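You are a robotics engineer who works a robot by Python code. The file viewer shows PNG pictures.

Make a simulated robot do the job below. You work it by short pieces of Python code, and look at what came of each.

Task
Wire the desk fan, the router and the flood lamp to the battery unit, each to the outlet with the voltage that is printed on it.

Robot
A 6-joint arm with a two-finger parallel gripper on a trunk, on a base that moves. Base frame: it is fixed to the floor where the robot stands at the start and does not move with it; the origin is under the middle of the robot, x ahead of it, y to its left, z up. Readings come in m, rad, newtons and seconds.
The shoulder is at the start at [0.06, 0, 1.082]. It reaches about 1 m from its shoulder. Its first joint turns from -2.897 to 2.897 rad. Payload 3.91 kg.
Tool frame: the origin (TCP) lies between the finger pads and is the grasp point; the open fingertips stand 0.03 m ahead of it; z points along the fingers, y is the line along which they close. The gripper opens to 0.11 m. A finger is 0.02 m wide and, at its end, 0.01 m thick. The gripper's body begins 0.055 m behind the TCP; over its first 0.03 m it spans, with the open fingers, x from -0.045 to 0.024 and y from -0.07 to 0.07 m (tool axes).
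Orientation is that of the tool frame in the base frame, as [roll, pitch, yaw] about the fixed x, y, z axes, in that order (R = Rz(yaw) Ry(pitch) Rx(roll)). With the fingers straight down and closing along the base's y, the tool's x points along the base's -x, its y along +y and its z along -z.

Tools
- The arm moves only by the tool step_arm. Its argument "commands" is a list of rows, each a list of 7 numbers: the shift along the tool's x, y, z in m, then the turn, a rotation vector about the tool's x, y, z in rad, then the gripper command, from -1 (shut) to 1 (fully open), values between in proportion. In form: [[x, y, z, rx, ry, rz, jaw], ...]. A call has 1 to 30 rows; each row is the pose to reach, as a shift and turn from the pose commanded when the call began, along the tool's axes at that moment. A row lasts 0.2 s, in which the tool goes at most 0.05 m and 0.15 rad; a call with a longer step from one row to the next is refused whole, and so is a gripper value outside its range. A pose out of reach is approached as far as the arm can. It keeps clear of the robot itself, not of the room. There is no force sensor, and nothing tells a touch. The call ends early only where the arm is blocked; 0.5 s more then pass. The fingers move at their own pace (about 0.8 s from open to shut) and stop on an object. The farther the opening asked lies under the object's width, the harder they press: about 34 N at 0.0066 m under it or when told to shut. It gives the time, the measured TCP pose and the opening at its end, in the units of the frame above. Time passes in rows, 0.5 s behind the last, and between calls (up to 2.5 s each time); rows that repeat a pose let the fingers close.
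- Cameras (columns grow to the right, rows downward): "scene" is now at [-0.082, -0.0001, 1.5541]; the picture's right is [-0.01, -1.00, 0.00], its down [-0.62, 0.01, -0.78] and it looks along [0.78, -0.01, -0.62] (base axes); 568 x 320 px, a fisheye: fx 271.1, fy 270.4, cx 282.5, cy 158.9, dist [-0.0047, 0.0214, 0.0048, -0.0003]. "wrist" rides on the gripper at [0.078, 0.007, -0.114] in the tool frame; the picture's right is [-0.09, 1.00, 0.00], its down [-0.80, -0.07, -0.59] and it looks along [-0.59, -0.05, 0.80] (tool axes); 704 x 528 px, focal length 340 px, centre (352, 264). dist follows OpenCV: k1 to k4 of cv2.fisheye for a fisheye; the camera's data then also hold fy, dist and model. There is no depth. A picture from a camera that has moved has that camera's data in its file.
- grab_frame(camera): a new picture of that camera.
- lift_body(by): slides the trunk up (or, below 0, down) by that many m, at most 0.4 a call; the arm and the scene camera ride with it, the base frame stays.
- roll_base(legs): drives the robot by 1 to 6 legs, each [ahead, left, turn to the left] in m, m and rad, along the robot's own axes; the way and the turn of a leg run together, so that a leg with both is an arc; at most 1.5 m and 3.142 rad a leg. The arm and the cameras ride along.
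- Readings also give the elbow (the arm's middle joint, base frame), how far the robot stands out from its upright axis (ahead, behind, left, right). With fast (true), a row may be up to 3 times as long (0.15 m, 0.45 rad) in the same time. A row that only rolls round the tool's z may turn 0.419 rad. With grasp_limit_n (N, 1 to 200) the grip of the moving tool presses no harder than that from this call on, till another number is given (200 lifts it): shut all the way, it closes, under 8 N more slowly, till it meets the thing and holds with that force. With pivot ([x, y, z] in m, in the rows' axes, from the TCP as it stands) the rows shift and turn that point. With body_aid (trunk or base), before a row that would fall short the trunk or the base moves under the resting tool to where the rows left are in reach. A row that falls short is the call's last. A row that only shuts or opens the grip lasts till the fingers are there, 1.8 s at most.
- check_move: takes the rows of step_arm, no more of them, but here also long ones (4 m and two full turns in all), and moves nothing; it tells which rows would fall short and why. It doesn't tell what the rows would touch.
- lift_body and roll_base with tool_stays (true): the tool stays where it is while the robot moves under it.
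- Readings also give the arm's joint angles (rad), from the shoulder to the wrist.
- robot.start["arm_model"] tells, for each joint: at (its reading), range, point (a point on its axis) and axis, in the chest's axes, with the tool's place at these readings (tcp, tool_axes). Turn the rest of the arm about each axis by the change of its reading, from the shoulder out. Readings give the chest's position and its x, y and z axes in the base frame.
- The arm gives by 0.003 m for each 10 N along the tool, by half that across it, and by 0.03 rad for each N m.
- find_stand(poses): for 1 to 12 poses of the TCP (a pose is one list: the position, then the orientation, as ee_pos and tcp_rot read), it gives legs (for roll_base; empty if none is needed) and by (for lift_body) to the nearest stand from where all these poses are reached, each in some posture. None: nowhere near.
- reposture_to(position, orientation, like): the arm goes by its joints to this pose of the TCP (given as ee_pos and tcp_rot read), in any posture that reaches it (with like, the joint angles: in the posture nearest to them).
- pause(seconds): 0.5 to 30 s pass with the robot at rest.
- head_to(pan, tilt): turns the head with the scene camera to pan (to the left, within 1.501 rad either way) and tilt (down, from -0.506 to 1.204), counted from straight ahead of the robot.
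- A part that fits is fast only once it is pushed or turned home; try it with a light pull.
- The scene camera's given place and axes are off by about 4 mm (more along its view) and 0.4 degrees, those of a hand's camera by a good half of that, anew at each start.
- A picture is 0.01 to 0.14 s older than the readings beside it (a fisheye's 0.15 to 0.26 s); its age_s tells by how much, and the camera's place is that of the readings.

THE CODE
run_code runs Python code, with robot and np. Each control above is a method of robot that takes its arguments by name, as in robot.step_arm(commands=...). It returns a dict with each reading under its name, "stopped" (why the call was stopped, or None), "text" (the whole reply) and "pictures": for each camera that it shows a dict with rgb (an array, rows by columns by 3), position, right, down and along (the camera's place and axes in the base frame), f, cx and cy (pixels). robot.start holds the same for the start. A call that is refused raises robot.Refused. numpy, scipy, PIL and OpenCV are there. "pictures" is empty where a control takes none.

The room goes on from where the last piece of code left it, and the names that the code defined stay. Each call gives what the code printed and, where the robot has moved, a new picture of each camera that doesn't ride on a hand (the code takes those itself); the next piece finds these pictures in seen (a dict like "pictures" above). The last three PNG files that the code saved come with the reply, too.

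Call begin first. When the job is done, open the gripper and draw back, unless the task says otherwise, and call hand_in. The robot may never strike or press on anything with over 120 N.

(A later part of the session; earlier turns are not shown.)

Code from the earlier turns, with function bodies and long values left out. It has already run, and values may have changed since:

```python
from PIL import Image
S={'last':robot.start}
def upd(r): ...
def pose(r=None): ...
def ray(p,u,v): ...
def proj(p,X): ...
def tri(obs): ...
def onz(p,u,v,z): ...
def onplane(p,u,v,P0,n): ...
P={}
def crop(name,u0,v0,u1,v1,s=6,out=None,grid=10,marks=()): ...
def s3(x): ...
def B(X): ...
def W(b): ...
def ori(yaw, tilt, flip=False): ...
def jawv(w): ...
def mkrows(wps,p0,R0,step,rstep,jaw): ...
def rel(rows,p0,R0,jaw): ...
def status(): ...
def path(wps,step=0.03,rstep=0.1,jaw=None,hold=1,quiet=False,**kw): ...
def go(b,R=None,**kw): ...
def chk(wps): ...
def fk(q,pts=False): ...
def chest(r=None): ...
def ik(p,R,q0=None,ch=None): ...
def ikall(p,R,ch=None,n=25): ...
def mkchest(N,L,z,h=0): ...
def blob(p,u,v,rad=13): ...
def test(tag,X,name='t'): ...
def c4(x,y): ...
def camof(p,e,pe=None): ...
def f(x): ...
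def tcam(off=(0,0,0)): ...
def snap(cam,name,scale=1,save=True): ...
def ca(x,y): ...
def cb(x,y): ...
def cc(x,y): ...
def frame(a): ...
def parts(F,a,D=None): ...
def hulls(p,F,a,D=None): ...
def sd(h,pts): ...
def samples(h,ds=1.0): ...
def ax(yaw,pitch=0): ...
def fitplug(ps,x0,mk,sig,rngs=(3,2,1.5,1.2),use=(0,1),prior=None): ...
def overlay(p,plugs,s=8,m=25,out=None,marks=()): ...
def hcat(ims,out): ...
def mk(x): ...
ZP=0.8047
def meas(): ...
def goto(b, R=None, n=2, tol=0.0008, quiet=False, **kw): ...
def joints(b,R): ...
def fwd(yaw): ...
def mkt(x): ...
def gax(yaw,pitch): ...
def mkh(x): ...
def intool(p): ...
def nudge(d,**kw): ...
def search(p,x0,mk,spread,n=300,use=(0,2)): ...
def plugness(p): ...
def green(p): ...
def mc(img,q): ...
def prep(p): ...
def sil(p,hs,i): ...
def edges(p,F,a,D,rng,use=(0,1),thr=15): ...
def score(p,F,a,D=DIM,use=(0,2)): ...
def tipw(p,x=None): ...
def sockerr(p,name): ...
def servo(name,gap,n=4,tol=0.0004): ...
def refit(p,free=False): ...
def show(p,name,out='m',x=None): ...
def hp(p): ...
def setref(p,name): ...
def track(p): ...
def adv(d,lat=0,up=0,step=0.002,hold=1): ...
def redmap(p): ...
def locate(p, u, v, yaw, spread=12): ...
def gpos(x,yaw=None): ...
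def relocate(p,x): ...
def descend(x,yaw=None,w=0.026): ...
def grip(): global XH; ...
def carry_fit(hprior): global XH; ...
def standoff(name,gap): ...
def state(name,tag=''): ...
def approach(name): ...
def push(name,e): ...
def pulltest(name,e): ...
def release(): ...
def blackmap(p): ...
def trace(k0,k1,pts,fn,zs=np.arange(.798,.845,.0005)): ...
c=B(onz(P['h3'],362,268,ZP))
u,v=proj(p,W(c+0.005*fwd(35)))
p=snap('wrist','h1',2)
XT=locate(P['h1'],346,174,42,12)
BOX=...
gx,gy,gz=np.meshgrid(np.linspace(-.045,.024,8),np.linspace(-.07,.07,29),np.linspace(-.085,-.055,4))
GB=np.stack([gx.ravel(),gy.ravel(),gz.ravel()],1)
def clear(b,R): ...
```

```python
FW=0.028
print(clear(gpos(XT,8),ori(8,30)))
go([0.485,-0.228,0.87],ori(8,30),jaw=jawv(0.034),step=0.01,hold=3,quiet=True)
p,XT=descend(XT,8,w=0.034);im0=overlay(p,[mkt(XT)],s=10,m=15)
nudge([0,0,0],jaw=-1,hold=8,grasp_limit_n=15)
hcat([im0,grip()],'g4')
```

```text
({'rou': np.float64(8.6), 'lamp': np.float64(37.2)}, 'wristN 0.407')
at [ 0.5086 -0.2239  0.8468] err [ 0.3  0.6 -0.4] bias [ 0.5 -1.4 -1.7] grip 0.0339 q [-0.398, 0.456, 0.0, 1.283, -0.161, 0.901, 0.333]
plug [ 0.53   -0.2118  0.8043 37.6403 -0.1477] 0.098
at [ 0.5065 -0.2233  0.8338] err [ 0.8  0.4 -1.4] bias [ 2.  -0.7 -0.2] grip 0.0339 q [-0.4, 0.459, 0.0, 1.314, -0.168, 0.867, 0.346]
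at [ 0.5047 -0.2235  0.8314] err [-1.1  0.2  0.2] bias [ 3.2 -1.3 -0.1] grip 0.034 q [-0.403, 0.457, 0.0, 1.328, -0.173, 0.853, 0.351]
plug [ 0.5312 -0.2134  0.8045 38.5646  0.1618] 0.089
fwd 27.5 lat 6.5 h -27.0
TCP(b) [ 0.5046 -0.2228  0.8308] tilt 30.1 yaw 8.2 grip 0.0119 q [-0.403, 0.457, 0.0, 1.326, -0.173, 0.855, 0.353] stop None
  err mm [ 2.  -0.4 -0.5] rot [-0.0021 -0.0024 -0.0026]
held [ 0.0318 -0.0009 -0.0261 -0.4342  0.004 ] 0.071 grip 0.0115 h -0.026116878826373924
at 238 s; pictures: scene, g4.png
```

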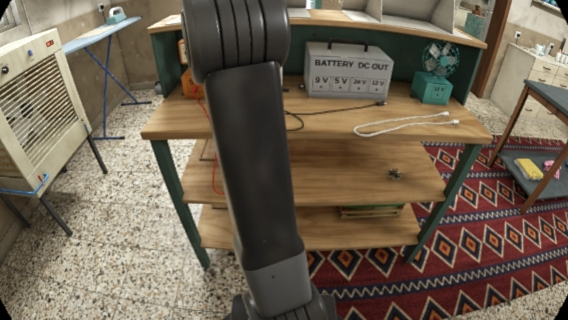

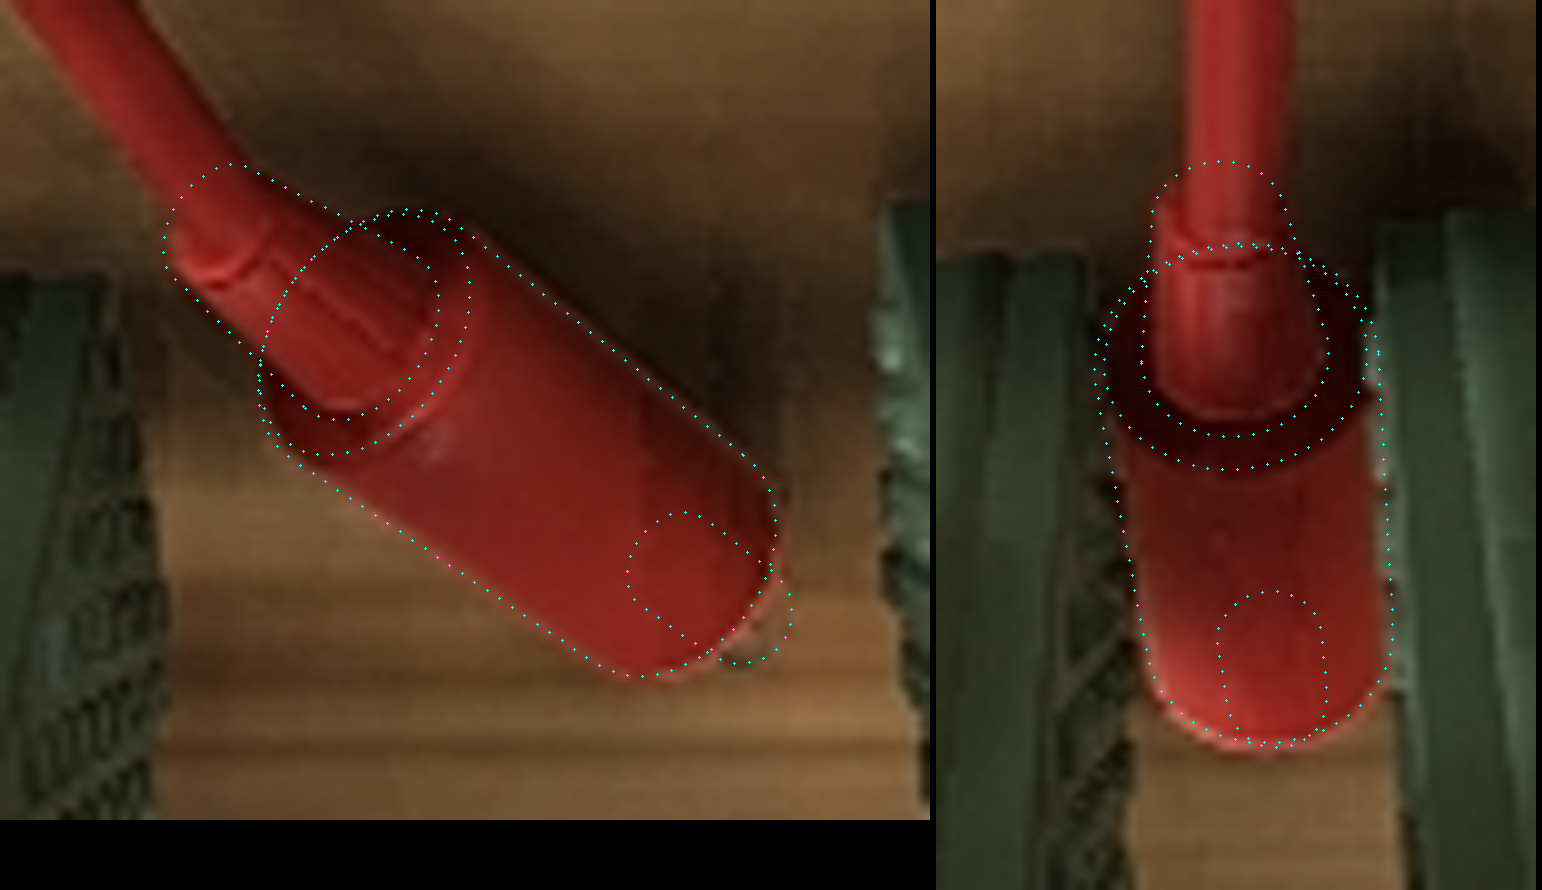

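```python
FW=0.0265
nudge([0,0,0.001],jaw=jawv(0.017),hold=4,quiet=True)
nudge(0.005*fwd(8),step=0.002,hold=1,quiet=True)
nudge([0,0,-0.001],hold=1);print(clear(B(pose()[0]),pose()[1]))
hcat([grip()],'g5')
```

```text
TCP(b) [ 0.5078 -0.2239  0.8319] tilt 29.9 yaw 8.2 grip 0.0166 q [-0.4, 0.468, 0.0, 1.309, -0.169, 0.867, 0.344] stop None
  err mm [ 0.3 -2.3  0.6] rot [-0.0009  0.0016 -0.0043]
({'rou': np.float64(8.7), 'lamp': np.float64(37.9)}, 'wristN 0.407')
held [ 0.0326 -0.0006 -0.0268  0.0083  0.0112] 0.062 grip 0.0117 h -0.026790476107719563
at 243 s; pictures: scene, g5.png
```

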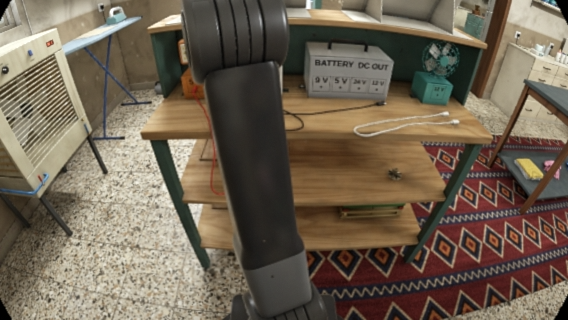

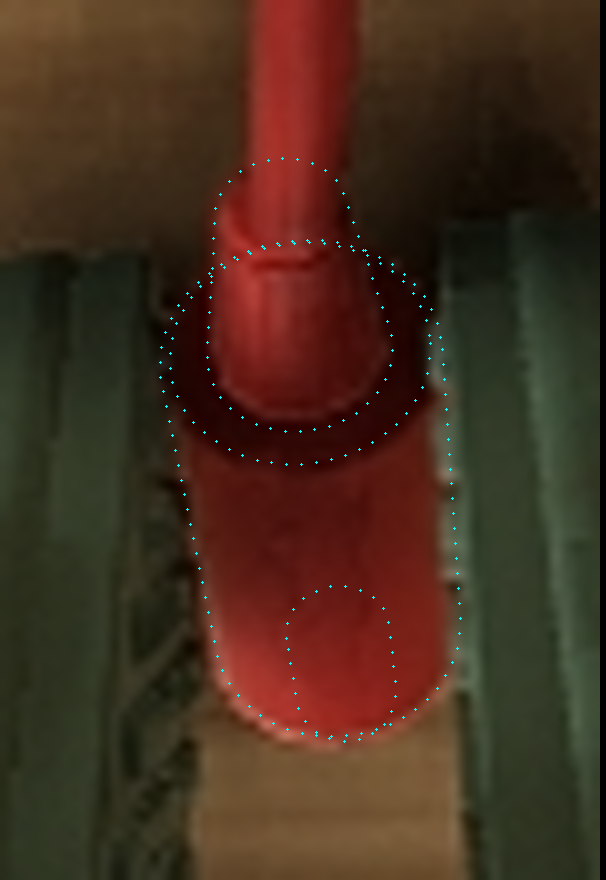

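```python
nudge([0,0,0.001],jaw=jawv(0.028),hold=5,quiet=True)
p=snap('wrist','h1',save=False);h=ZP-p['tcp'][0][2];q=intool(p)
x=search(q,[0.033,-0.002,h,0,0],mkh,[.007,.007,0,18,0],n=500)
x,sg,c=fitplug([q],x,mkh,[.004,.002,.0003,6,.5],use=(0,2),rngs=(2,1.5,1.2));print(x,c)
overlay(q,[mkh(x)],s=8,m=30,out='g6');
```

```text
[ 0.0327  0.0026 -0.027  12.3326 -0.0489] 0.09217708073308113
at 244 s; pictures: scene, g6.png
```

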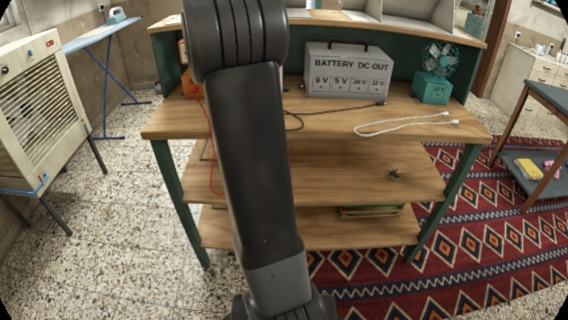

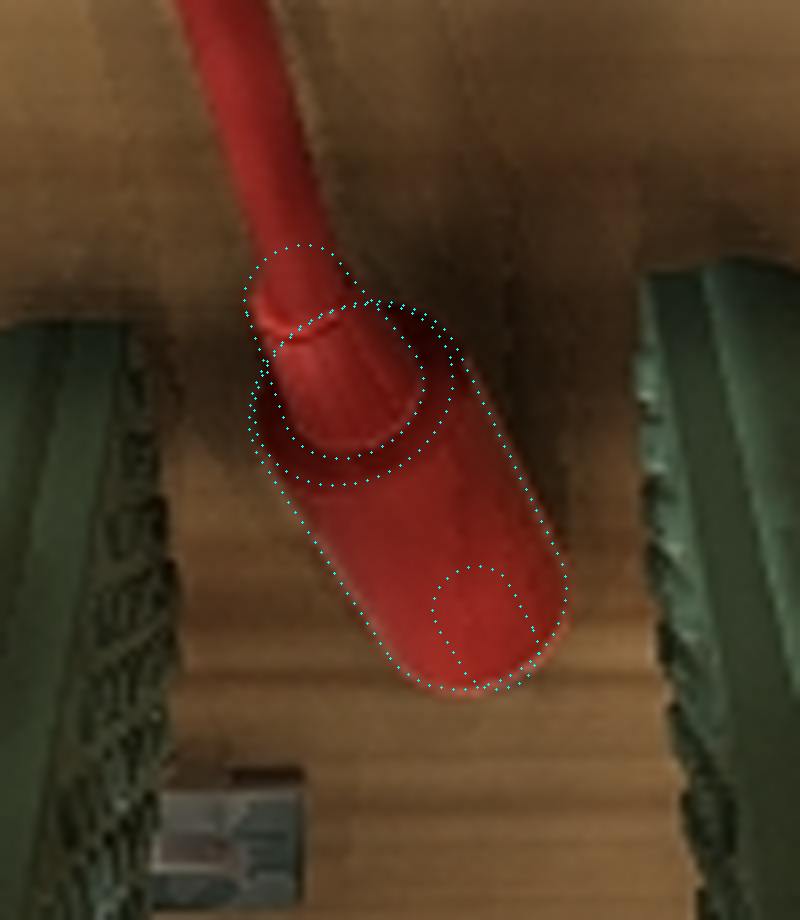

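```python
t=B(S['cmd'][0])+0.0065*fwd(8)
print(clear(B(pose()[0])+0.0065*fwd(8),ori(4,30)))
go(t,ori(4,30),step=0.002,hold=1,quiet=True)
nudge([0,0,-0.001],hold=1)
hcat([grip()],'g7')
```

```text
({'rou': np.float64(7.4), 'lamp': np.float64(29.7), 'lhead': np.float64(34.3)}, 'wristN 0.412')
TCP(b) [ 0.5163 -0.2211  0.8304] tilt 30.2 yaw 4.1 grip 0.0275 q [-0.41, 0.487, 0.0, 1.292, -0.218, 0.876, 0.45] stop None
  err mm [ 2.3 -0.3 -0.9] rot [-0.0025 -0.0034  0.0002]
held [ 0.0273 -0.0007 -0.0269 -0.1631 -0.0684] 0.073 grip 0.0115 h -0.026856525018363886
at 249 s; pictures: scene, g7.png
```

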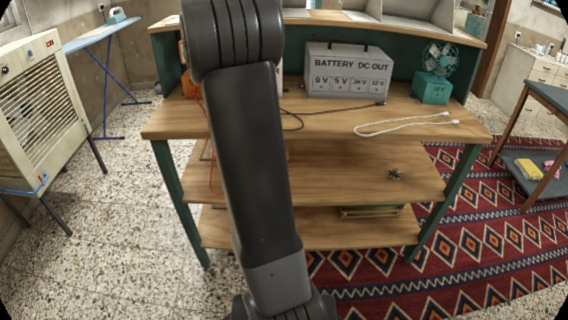

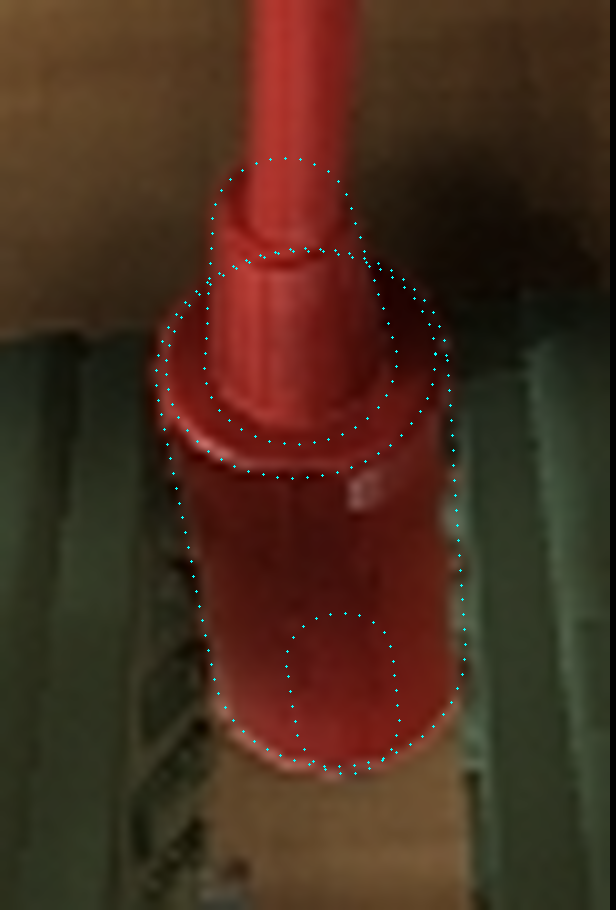

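```python
path([(W([0.50,-0.222,0.85]),ori(4,30)),(W([0.465,-0.225,0.90]),ori(0,30)),(W([0.455,-0.26,0.96]),ori(0,30)),(W([0.455,-0.42,0.96]),ori(0,30))],step=0.012)
snap('wrist','h1')
path([(W([0.46,-0.547,0.95]),ori(0,30))],step=0.012)
b,R=standoff('b5',0.035)
go(b-S['bias'],R,step=0.01,hold=2)
p=carry_fit(-0.0268);Image.fromarray(p['rgb']).save('w5.png')
```

```text
TCP(b) [ 0.4563 -0.4204  0.959 ] tilt 29.7 yaw -0.1 grip 0.0115 q [-0.038, 0.258, 0.0, 1.197, -0.024, 1.169, 0.051] stop None
  err mm [ 1.3 -0.4 -1. ] rot [ 0.0043  0.0046 -0.0005]
TCP(b) [ 0.4607 -0.5473  0.9504] tilt 29.7 yaw -0.2 grip 0.0115 q [0.248, 0.337, 0.0, 1.103, 0.124, 1.201, -0.253] stop None
  err mm [ 0.7 -0.3  0.4] rot [0.0058 0.0046 0.0003]
TCP(b) [ 0.4684 -0.5458  0.8627] tilt 30.0 yaw 0.8 grip 0.0115 q [0.246, 0.377, 0.0, 1.285, 0.152, 0.979, -0.302] stop None
  err mm [ 2.8  0.1 -1.9] rot [-0.0016  0.0008 -0.0017]
free [ 0.0305 -0.0008 -0.0284  0.0723  2.0396] [0.0014 0.0001 0.0007 0.2782 0.9751] 0.063
held [ 0.0273 -0.0007 -0.0268  0.0713  0.031 ] 0.066
at 260 s; pictures: scene, h1.png, w5.png
```

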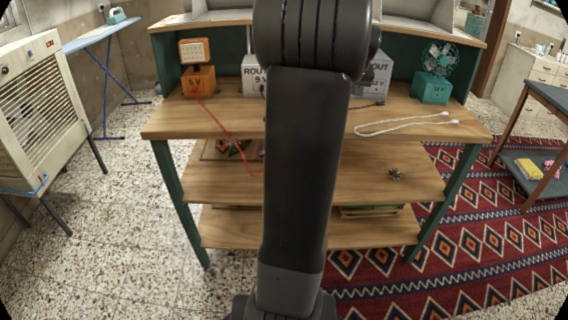

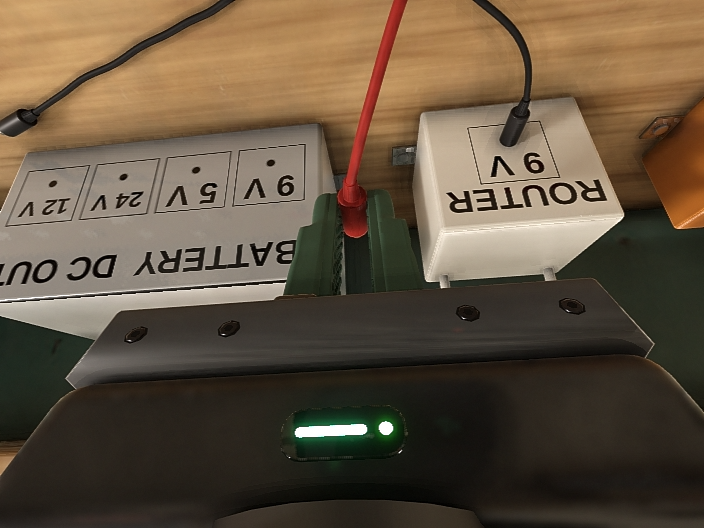

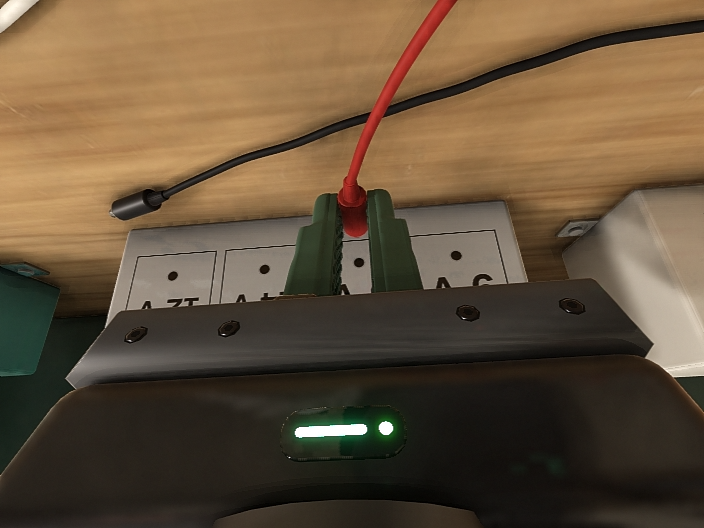

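```python
def insert(name,out):
    p=servo(name,0.024,n=2);p=servo(name,0.014,n=3)
    p,e=approach(name);im0=show(p,name,None)
    if np.abs(e[1:]).max()<0.001: p,e=push(name,e)
    hcat([im0,show(p,name,None)],out);return p,e
p,e=insert('b5','g8')
```

```text
gap 36.0  lat -1.1  up 0.2 blob [358.6 262.1] [ 9.3 10.2] ang [0.2 0. ] sock [ 0.5405 -0.5468  0.8381]
gap 23.1  lat -0.1  up 1.2 blob [359.  254.8] [ 9.6 10.8] ang [0.4 0.1] sock [ 0.5405 -0.5465  0.8387]
gap 23.1  lat -0.1  up 1.2 blob [359.  254.8] [ 9.6 10.8] ang [0.4 0.1] sock [ 0.5405 -0.5465  0.8387]
gap 14.7  lat 0.5  up -1.1 blob [359.2 244.9] [10.  11.3] ang [0.2 0.2] sock [ 0.5404 -0.5462  0.8381]
gap 15.5  lat -0.5  up -0.7 blob [357.6 246.3] [10.  11.5] ang [0.3 0.1] sock [ 0.5404 -0.5457  0.8375]
ref pts 10580
 cmdgap 17.0 gap 15.5 lat -0.5 up -0.7 trk [ 0.  0. -0.] 0.0 | plug [ 28.   -0.7 -27.1] [0.1 0.5] pitch 0.1 0.0115
 cmdgap 10.5 gap 8.9 lat -0.3 up 0.4 trk [ 0.3 -2.  -1.1] 0.009 | plug [ 28.2  -0.6 -27.3] [0.1 0.6] pitch 0.0 0.0115
 cmdgap 6.5 gap 6.1 lat -0.0 up 0.3 trk [ 1.7  0.1 -0.6] 0.012 | plug [ 27.9  -0.6 -27.2] [0.2 0.3] pitch 0.2 0.0115
 cmdgap 3.4 gap 2.3 lat 1.3 up -0.7 trk [ 0.7 -2.  -0.3] 0.01 | plug [ 27.8  -0.7 -27.2] [0.2 0.3] pitch 0.1 0.0115
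 cmdgap 3.4 gap 2.1 lat 0.2 up 0.1 trk [ 0.3 -2.8 -0.8] 0.008 | plug [ 27.8  -0.6 -27.2] [0.3 0.3] pitch 0.1 0.0115
 cmdgap -0.6 gap -1.4 lat -0.1 up 0.0 trk [ 0.3 -1.8  0.5] 0.013 | plug [ 27.8  -0.6 -27.2] [0.4 0.1] pitch 0.0 0.0115
 cmdgap -3.1 gap -2.6 lat 0.0 up 0.1 trk [ 0.8 -1.2  1. ] 0.01 | plug [ 27.5  -0.6 -27.1] [ 0.2 -0.4] pitch -0.1 0.0115
 cmdgap -5.6 gap -3.7 lat 0.0 up 0.1 trk [ 0.2 -1.2 -0.6] 0.011 | plug [ 27.7  -0.5 -27.2] [ 0.4 -0. ] pitch -0.1 0.0115
 cmdgap -8.1 gap -6.6 lat -0.0 up 0.1 trk [ 0.7 -0.3 -0.8] 0.012 | plug [ 27.7  -0.5 -27.2] [ 0.4 -0.2] pitch -0.3 0.0115
 cmdgap -10.6 gap -9.2 lat -0.1 up 0.1 trk [ 0.6 -1.6  0. ] 0.012 | plug [ 27.9  -0.4 -27.2] [0.7 0.2] pitch -0.5 0.0115
 cmdgap -13.1 gap -9.5 lat -0.1 up 0.1 trk [ 0.7 -1.3 -0.9] 0.013 | plug [ 28.1  -0.5 -27.3] [0.4 0.4] pitch -0.8 0.0115
 cmdgap -15.6 gap -9.4 lat -0.1 up 0.0 trk [ 1.2 -1.2 -0.6] 0.016 | plug [ 27.7  -0.5 -27.2] [ 0.4 -0. ] pitch -1.2 0.0115
stopped, lag 7.5
at 271 s; pictures: scene, g8.png
```

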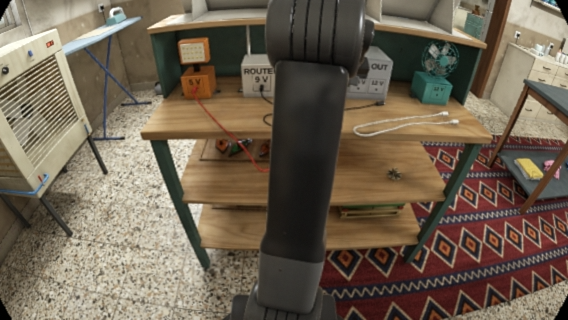

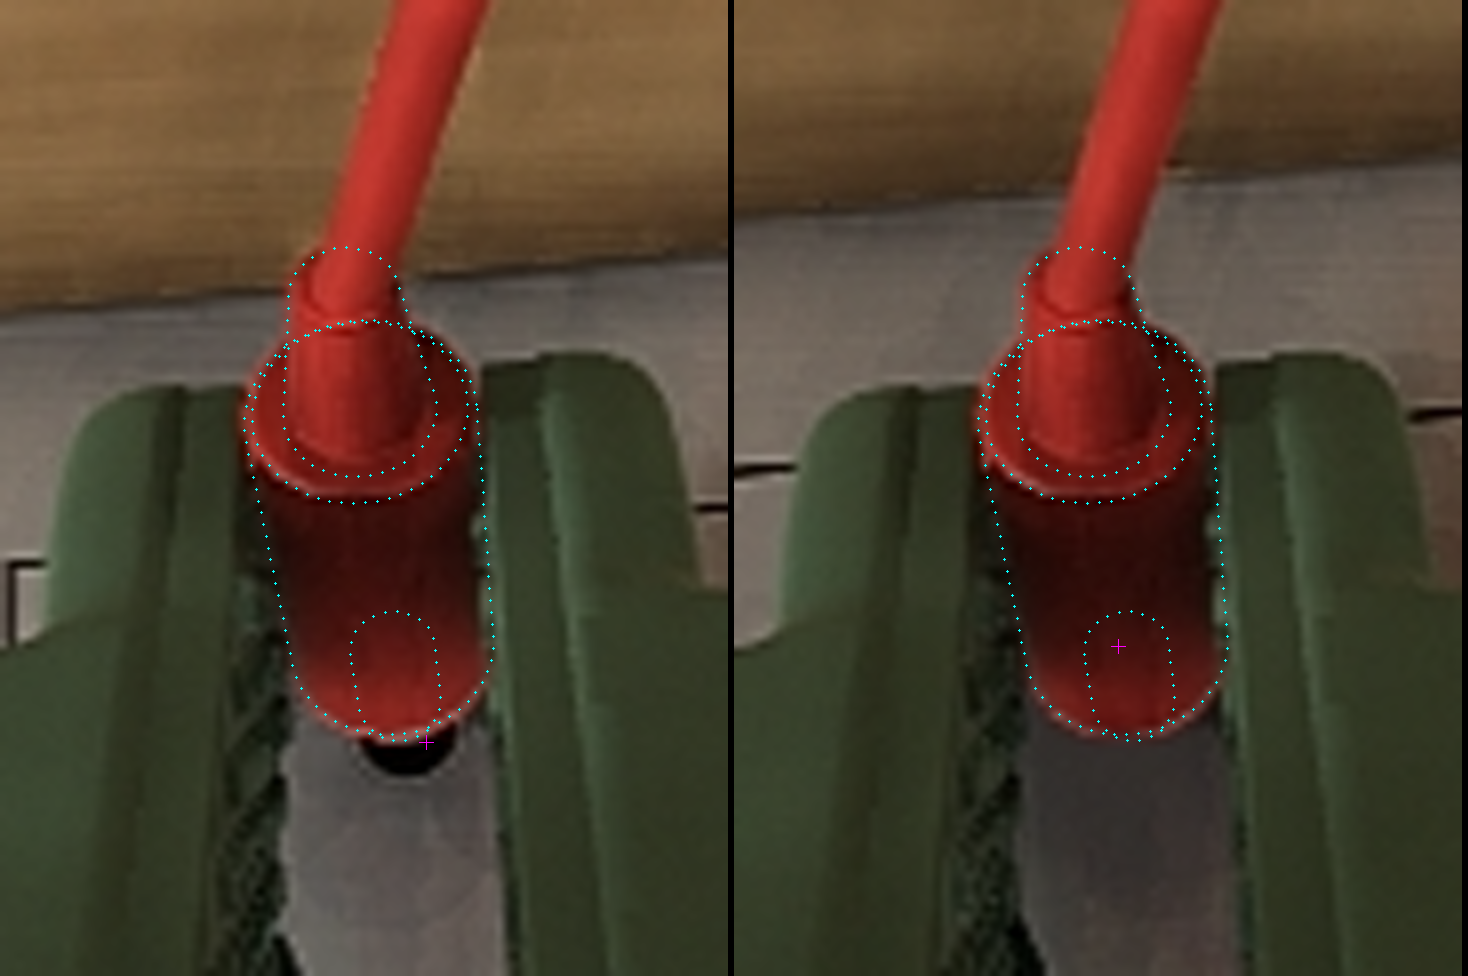

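```python
print(pulltest('b5',e));release()
go([0.43,-0.55,0.96],ori(0,3),jaw=1,step=0.03,hold=2)
snap('wrist','v3',2)
go([0.43,-0.66,0.96],ori(-10,3),step=0.03,hold=2)
snap('wrist','v4',2);
```

```text
relax cmdgap -8.1 gap -9.4 lat 0.0 up -0.0 trk [ 0.9 -0.2  0.6] 0.012 | plug [ 27.9  -0.5 -27.2] [0.5 0.2] pitch -0.2 0.0115
pull cmdgap -6.8 gap -9.4 lat -0.0 up -0.0 trk [ 0.  -2.7 -0.5] 0.012 | plug [ 28.   -0.5 -27.3] [0.4 0.4] pitch 0.2 0.0115
press cmdgap -12.3 gap -9.4 lat -0.1 up 0.1 trk [ 1.3 -0.9  0.2] 0.012 | plug [ 28.1  -0.5 -27.3] [0.6 0.4] pitch -0.3 0.0115
rest cmdgap -8.8 gap -9.3 lat 0.0 up -0.0 trk [-0.2 -1.2  0. ] 0.012 | plug [ 27.8  -0.6 -27.2] [0.3 0.2] pitch 0.1 0.0115
9.354076727325147e-05
TCP(b) [ 0.4308 -0.5531  0.9567] tilt 3.2 yaw -0.0 grip 0.1099 q [0.232, 0.49, 0.0, 0.822, 0.016, 1.782, -0.218] stop None
  err mm [ 0.8 -3.1 -3.3] rot [ 0.0006 -0.0036  0.0004]
TCP(b) [ 0.431  -0.6618  0.9583] tilt 3.1 yaw -9.9 grip 0.1099 q [0.419, 0.616, 0.0, 0.627, 0.019, 1.85, -0.23] stop None
  err mm [ 1.  -1.8 -1.7] rot [-0.0037 -0.0016 -0.0021]
at 281 s; pictures: scene, v3.png, v4.png
```

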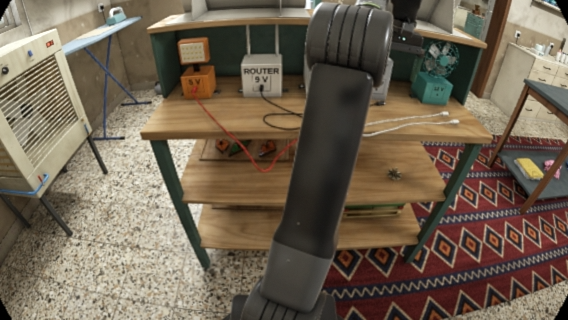

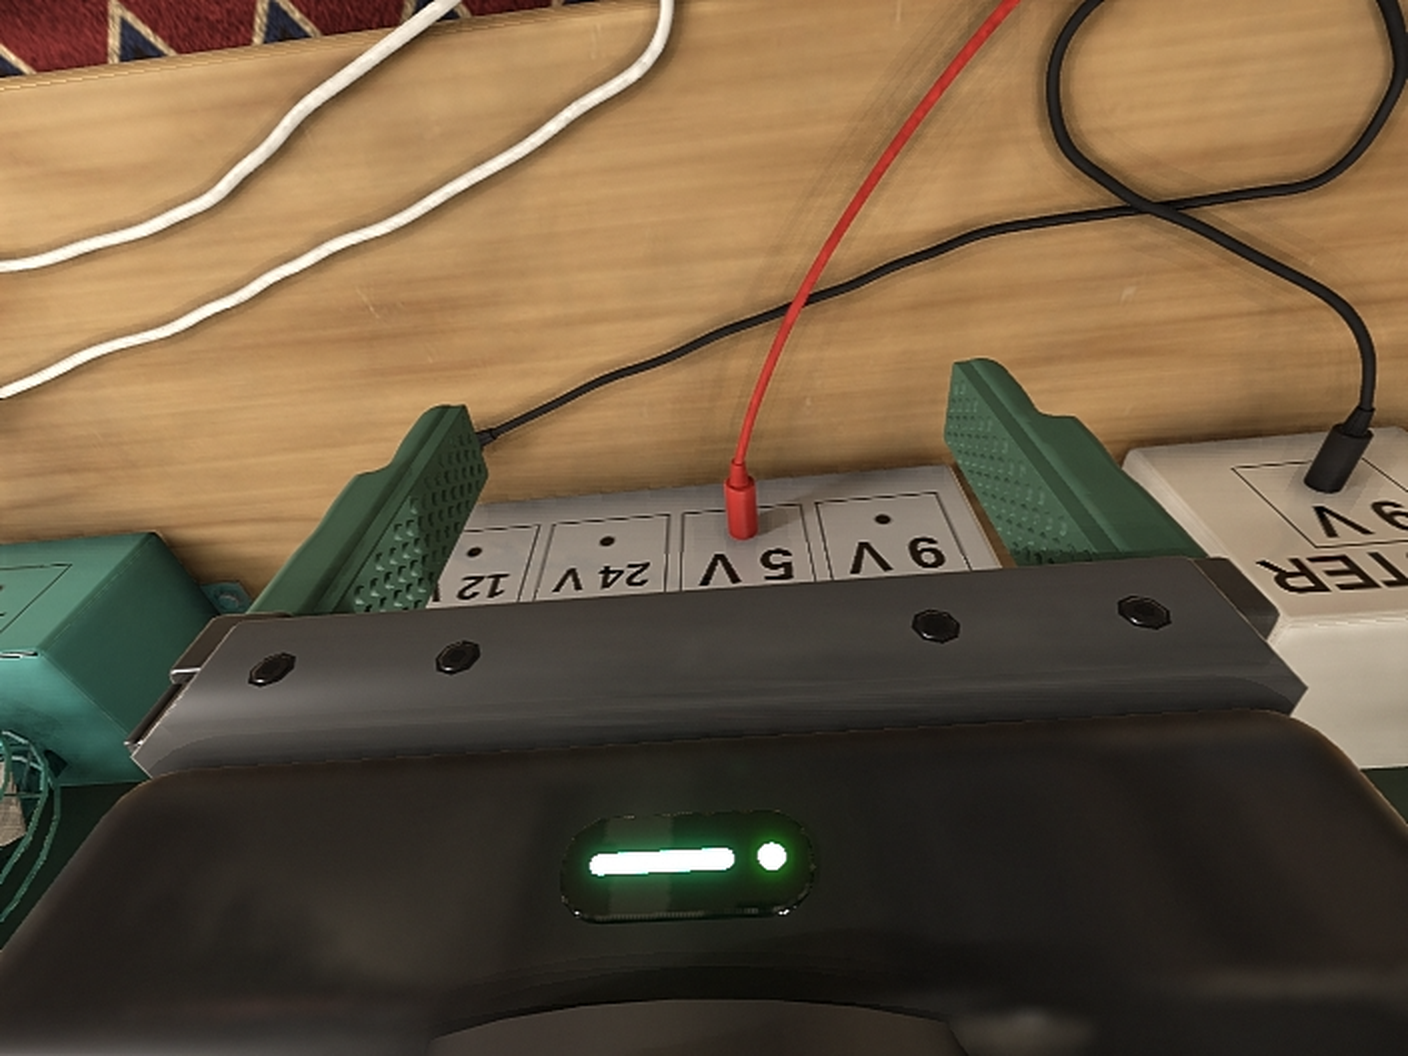

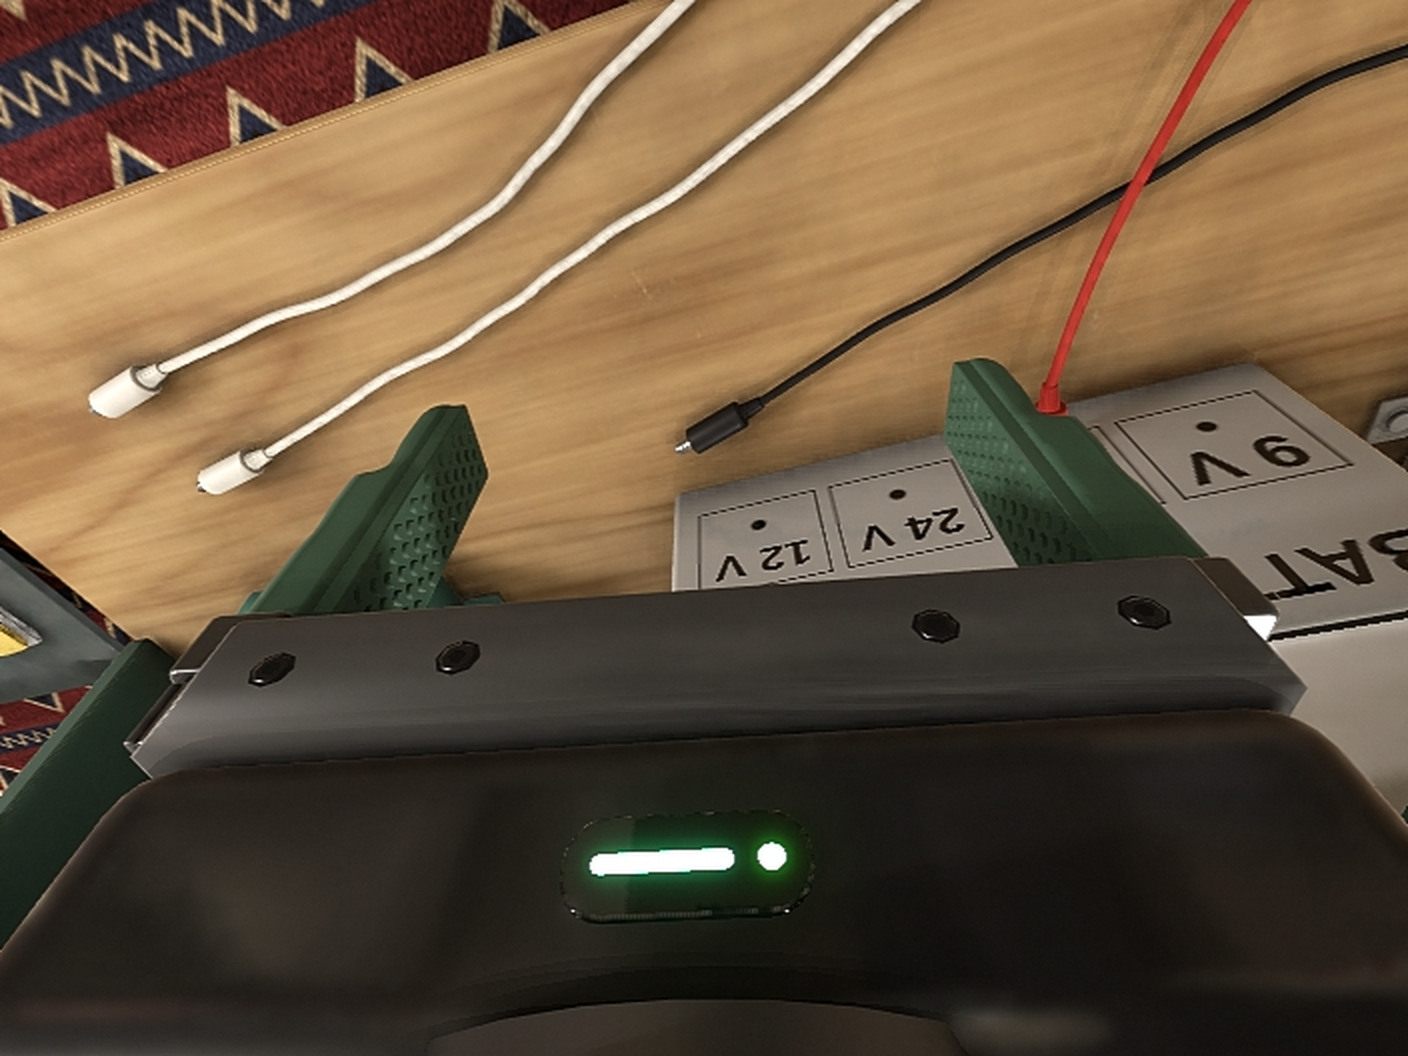

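```python
S['col']='black'
XT=locate(P['v4'],358,213,-72,10)
print([B(onz(P['v4'],u/2,v/2,0.801)) for u,v in ((765,400),(800,378),(840,351),(880,325),(950,290),(1000,257),(1090,210))])
print('white A',[B(onz(P['v4'],u/2,v/2,0.801)) for u,v in ((270,454),(390,375),(520,300),(640,213),(760,125),(880,22))])
print('white B',[B(onz(P['v4'],u/2,v/2,0.801)) for u,v in ((168,367),(280,315),(400,265),(500,203),(600,85))])
for y in (-25,-30,-35,-40):print(y,clear(np.array([0.490,-0.634,0.8305])-0.004*fwd(y),ori(y,30)))
```

```text
plug [  0.5119  -0.6888   0.8046 -71.2807   0.008 ] [0.0002 0.0002 0.0003 0.5234 0.4981] 0.036
[array([ 0.5023, -0.6526,  0.801 ]), array([ 0.4958, -0.6359,  0.801 ]), array([ 0.488 , -0.6176,  0.801 ]), array([ 0.481 , -0.6002,  0.801 ]), array([ 0.4737, -0.572 ,  0.801 ]), array([ 0.4657, -0.553 ,  0.801 ]), array([ 0.4569, -0.5211,  0.801 ])]
white A [array([ 0.4688, -0.8797,  0.801 ]), array([ 0.4479, -0.8046,  0.801 ]), array([ 0.4326, -0.7373,  0.801 ]), array([ 0.4143, -0.6811,  0.801 ]), array([ 0.3983, -0.6327,  0.801 ]), array([ 0.3805, -0.5902,  0.801 ])]
white B [array([ 0.4198, -0.8925,  0.801 ]), array([ 0.4128, -0.8326,  0.801 ]), array([ 0.4079, -0.7758,  0.801 ]), array([ 0.3977, -0.729 ,  0.801 ]), array([ 0.3732, -0.6812,  0.801 ])]
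-25 ({'bat': np.float64(13.6)}, 'wristN 0.393')
-30 ({'bat': np.float64(8.5)}, 'wristN 0.398')
-35 ({'bat': np.float64(3.7)}, 'wristN 0.403')
-40 ({'bat': np.float64(-0.7)}, 'wristN 0.408')
at 281 s; pictures: none, as the robot has not moved
```

```python
g=np.array([0.4942,-0.6325,0.8312])-0.005*fwd(-27);print(clear(g,ori(-27,30)))
go(g+[-0.02,0,0.06],ori(-27,30),jaw=jawv(0.024),hold=3,quiet=True)
p=goto(g+[0,0,0.012],step=0.008,n=1)
p=goto(g,step=0.004,n=1);P['h1']=p
nudge([0,0,-0.0008],jaw=-1,hold=8,grasp_limit_n=15)
p=snap('wrist','h2',save=False)
Image.fromarray(np.hstack([P[k]['rgb'][60:310,200:560] for k in('h1','h2')])).resize((1440,500),Image.BICUBIC).save('d4.png')
```

```text
({'bat': np.float64(8.3)}, 'wristN 0.398')
at [ 0.4884 -0.6301  0.8435] err [-1.3  0.1  0.3] bias [ 3.4 -1.4 -2.2] grip 0.0237 q [0.3, 0.492, 0.0, 1.236, -0.112, 0.902, 0.225]
at [ 0.49   -0.6298  0.8319] err [0.2 0.4 0.7] bias [ 2.2 -2.1 -2. ] grip 0.0237 q [0.3, 0.501, 0.0, 1.255, -0.117, 0.873, 0.23]
TCP(b) [ 0.4898 -0.629   0.8316] tilt 30.3 yaw -26.9 grip 0.0032 q [0.3, 0.501, 0.0, 1.257, -0.108, 0.873, 0.23] stop None
  err mm [ 2.2 -0.9 -0.8] rot [-0.0069 -0.0044  0.0029]
at 290 s; pictures: scene, d4.png
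```

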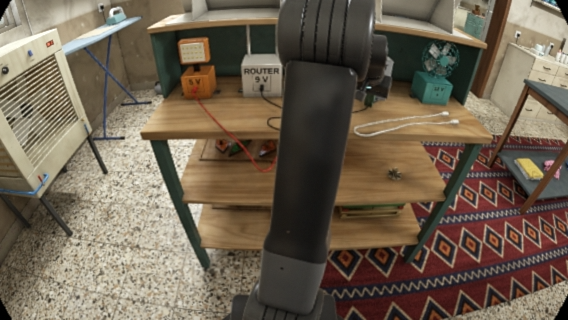

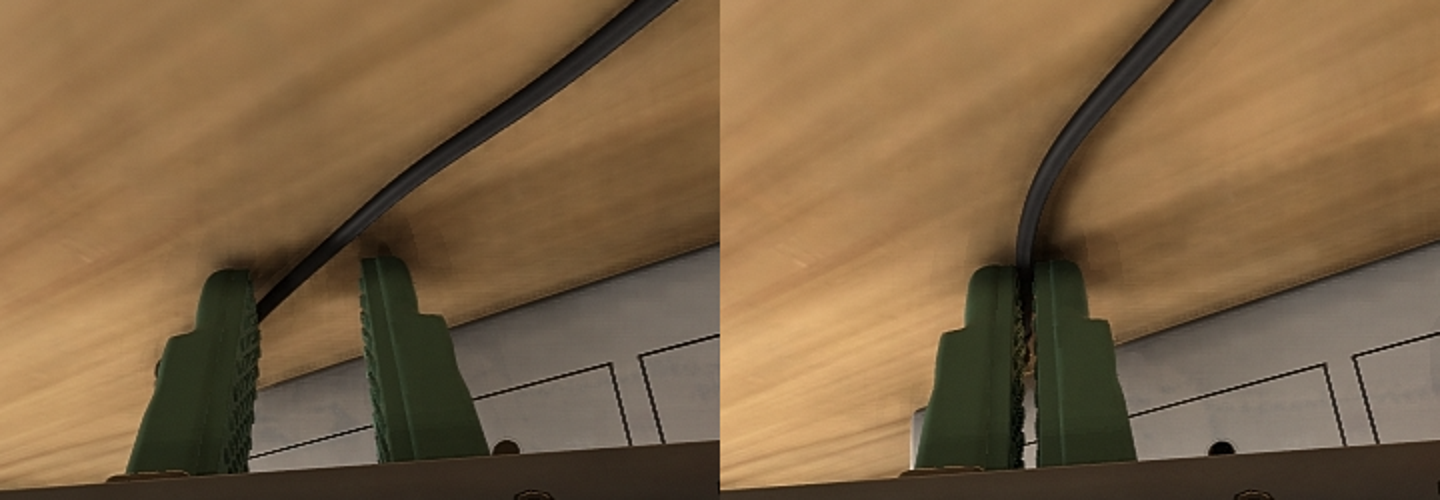

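```python
path([(W([0.475,-0.622,0.842]),ori(-35,30)),(W([0.445,-0.612,0.842]),ori(-55,30)),(W([0.432,-0.60,0.8325]),ori(-62,30))],step=0.005,rstep=0.05,hold=2)
nudge([0,0,0],jaw=jawv(0.024),hold=6,quiet=True)
nudge([0,0,0.04],step=0.008,jaw=jawv(0.024),quiet=True)
nudge([0.005,-0.01,0.005],jaw=jawv(0.06),hold=4)
p=snap('wrist','h1',2)
```

```text
TCP(b) [ 0.4357 -0.6013  0.8307] tilt 30.0 yaw -61.8 grip 0.0032 q [0.175, 0.431, 0.0, 1.421, -0.48, 1.009, 1.114] stop None
  err mm [ 3.7 -1.3 -1.8] rot [-0.0053 -0.0004 -0.0013]
TCP(b) [ 0.4394 -0.6111  0.8745] tilt 30.1 yaw -62.0 grip 0.0598 q [0.194, 0.419, 0.0, 1.307, -0.449, 1.114, 1.04] stop None
  err mm [ 2.4 -1.1 -3. ] rot [-0.0053 -0.0014  0.0039]
at 299 s; pictures: scene, h1.png
```

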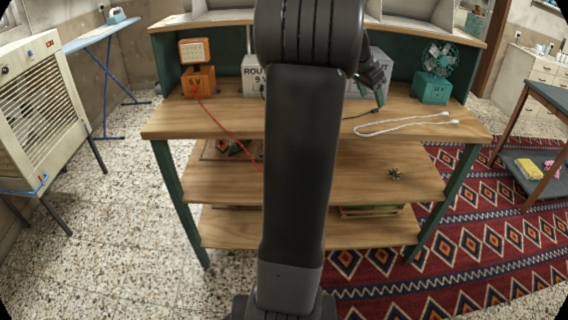

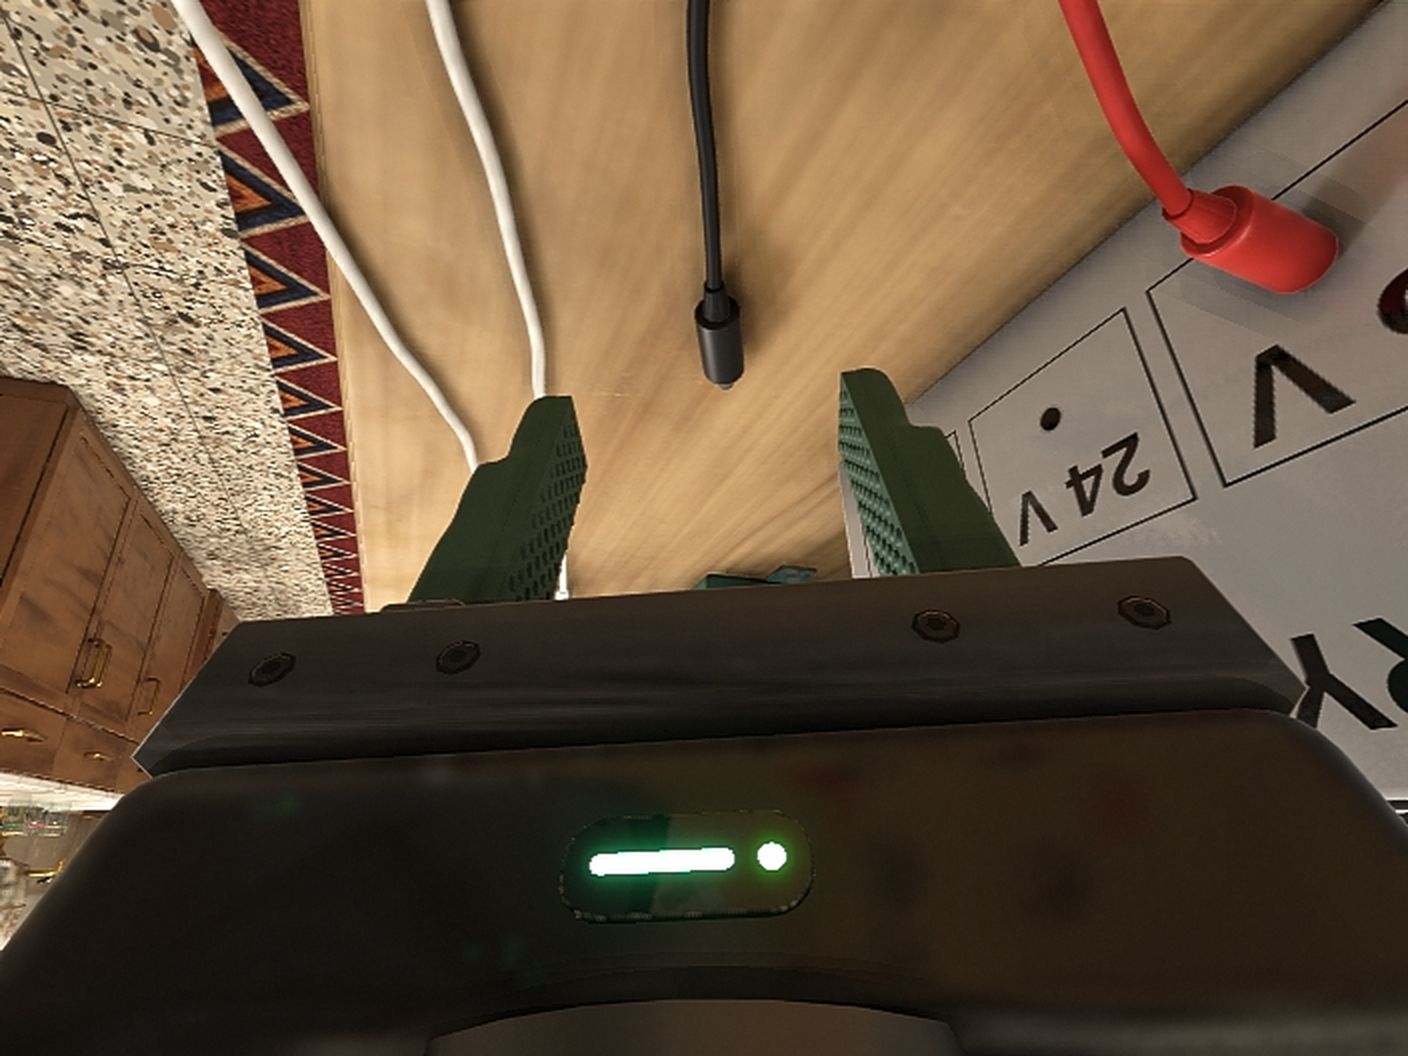

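```python
XT=locate(P['h1'],360,170,-60,10)
cl=clear(gpos(XT),ori(XT[3],30));print(cl)
if cl[0].get('bat',99)>5:
    p,XT=descend(XT);im0=overlay(p,[mkt(XT)],s=10,m=15)
    hcat([im0,grip()],'g9')
```

```text
plug [  0.4681  -0.6554   0.8046 -61.1556  -0.1628] [0.0002 0.0004 0.0003 0.2643 0.4215] 0.042
({'bat': np.float64(17.4)}, 'wristN 0.406')
at [ 0.4558 -0.6317  0.8469] err [ 0.   0.2 -0.3] bias [ 2.2 -2.1 -2. ] grip 0.031 q [0.227, 0.485, 0.0, 1.293, -0.447, 1.049, 1.016]
plug [  0.4648  -0.6544   0.8045 -61.3862  -0.2216] 0.043
at [ 0.4532 -0.6305  0.8351] err [ 0.7  0.4 -0.1] bias [ 2.2 -2.1 -2. ] grip 0.0254 q [0.225, 0.482, 0.0, 1.333, -0.459, 1.014, 1.037]
at [ 0.4519 -0.6297  0.8311] err [-0.6  1.2 -0.1] bias [ 3.4 -1.5 -1. ] grip 0.0254 q [0.225, 0.482, 0.0, 1.347, -0.464, 1.002, 1.045]
plug [  0.4673  -0.6563   0.8047 -61.1388  -0.0227] 0.028
fwd 30.5 lat 0.2 h -26.9
held [ 0.0293 -0.0011 -0.0263 -1.2793 -0.0038] 0.041 grip 0.0112 h -0.026292377652640364
at 306 s; pictures: scene, g9.png
```

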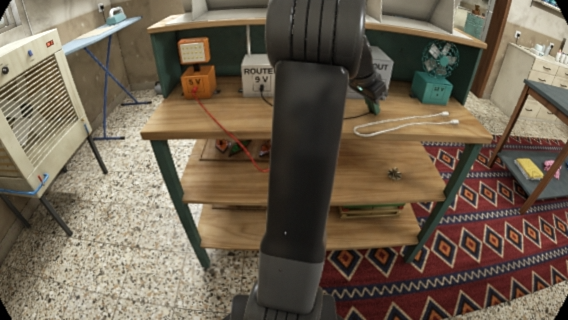

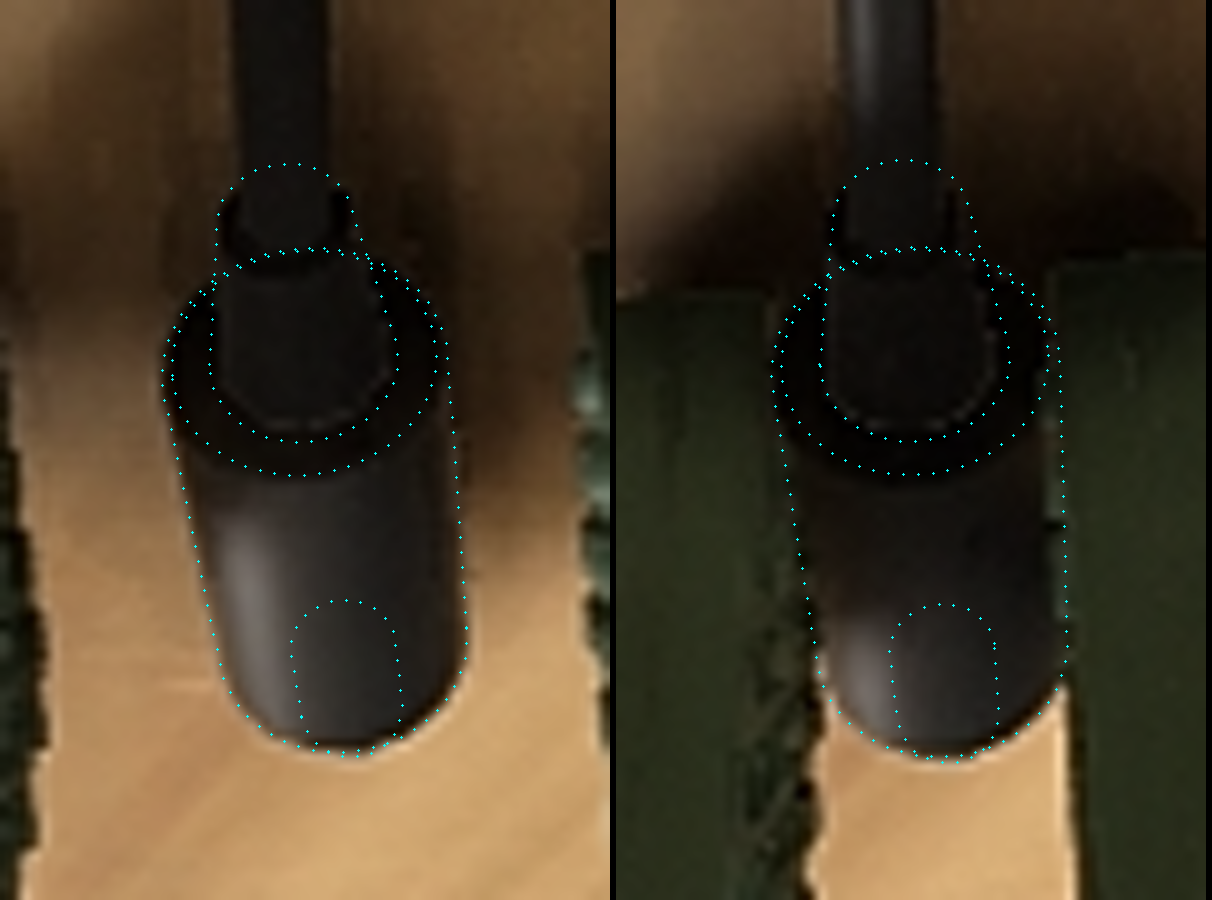

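```python
path([(W([0.452,-0.625,0.87]),ori(-60,30)),(W([0.455,-0.57,0.895]),ori(-55,30))],step=0.008,rstep=0.05)
snap('wrist','h1')
path([(W([0.462,-0.487,0.895]),ori(-35,30))],step=0.008,rstep=0.05)
snap('wrist','h2');
```

```text
TCP(b) [ 0.457  -0.5723  0.892 ] tilt 30.3 yaw -54.8 grip 0.0117 q [0.12, 0.403, 0.0, 1.272, -0.424, 1.14, 0.958] stop None
  err mm [ 2.  -2.3 -3. ] rot [-0.0006 -0.0044 -0.0037]
TCP(b) [ 0.4645 -0.4874  0.8934] tilt 30.2 yaw -35.1 grip 0.0117 q [-0.009, 0.339, 0.0, 1.34, -0.342, 1.052, 0.738] stop None
  err mm [ 2.5 -0.4 -1.6] rot [-0.0007 -0.0034  0.0015]
at 312 s; pictures: scene, h1.png, h2.png
```

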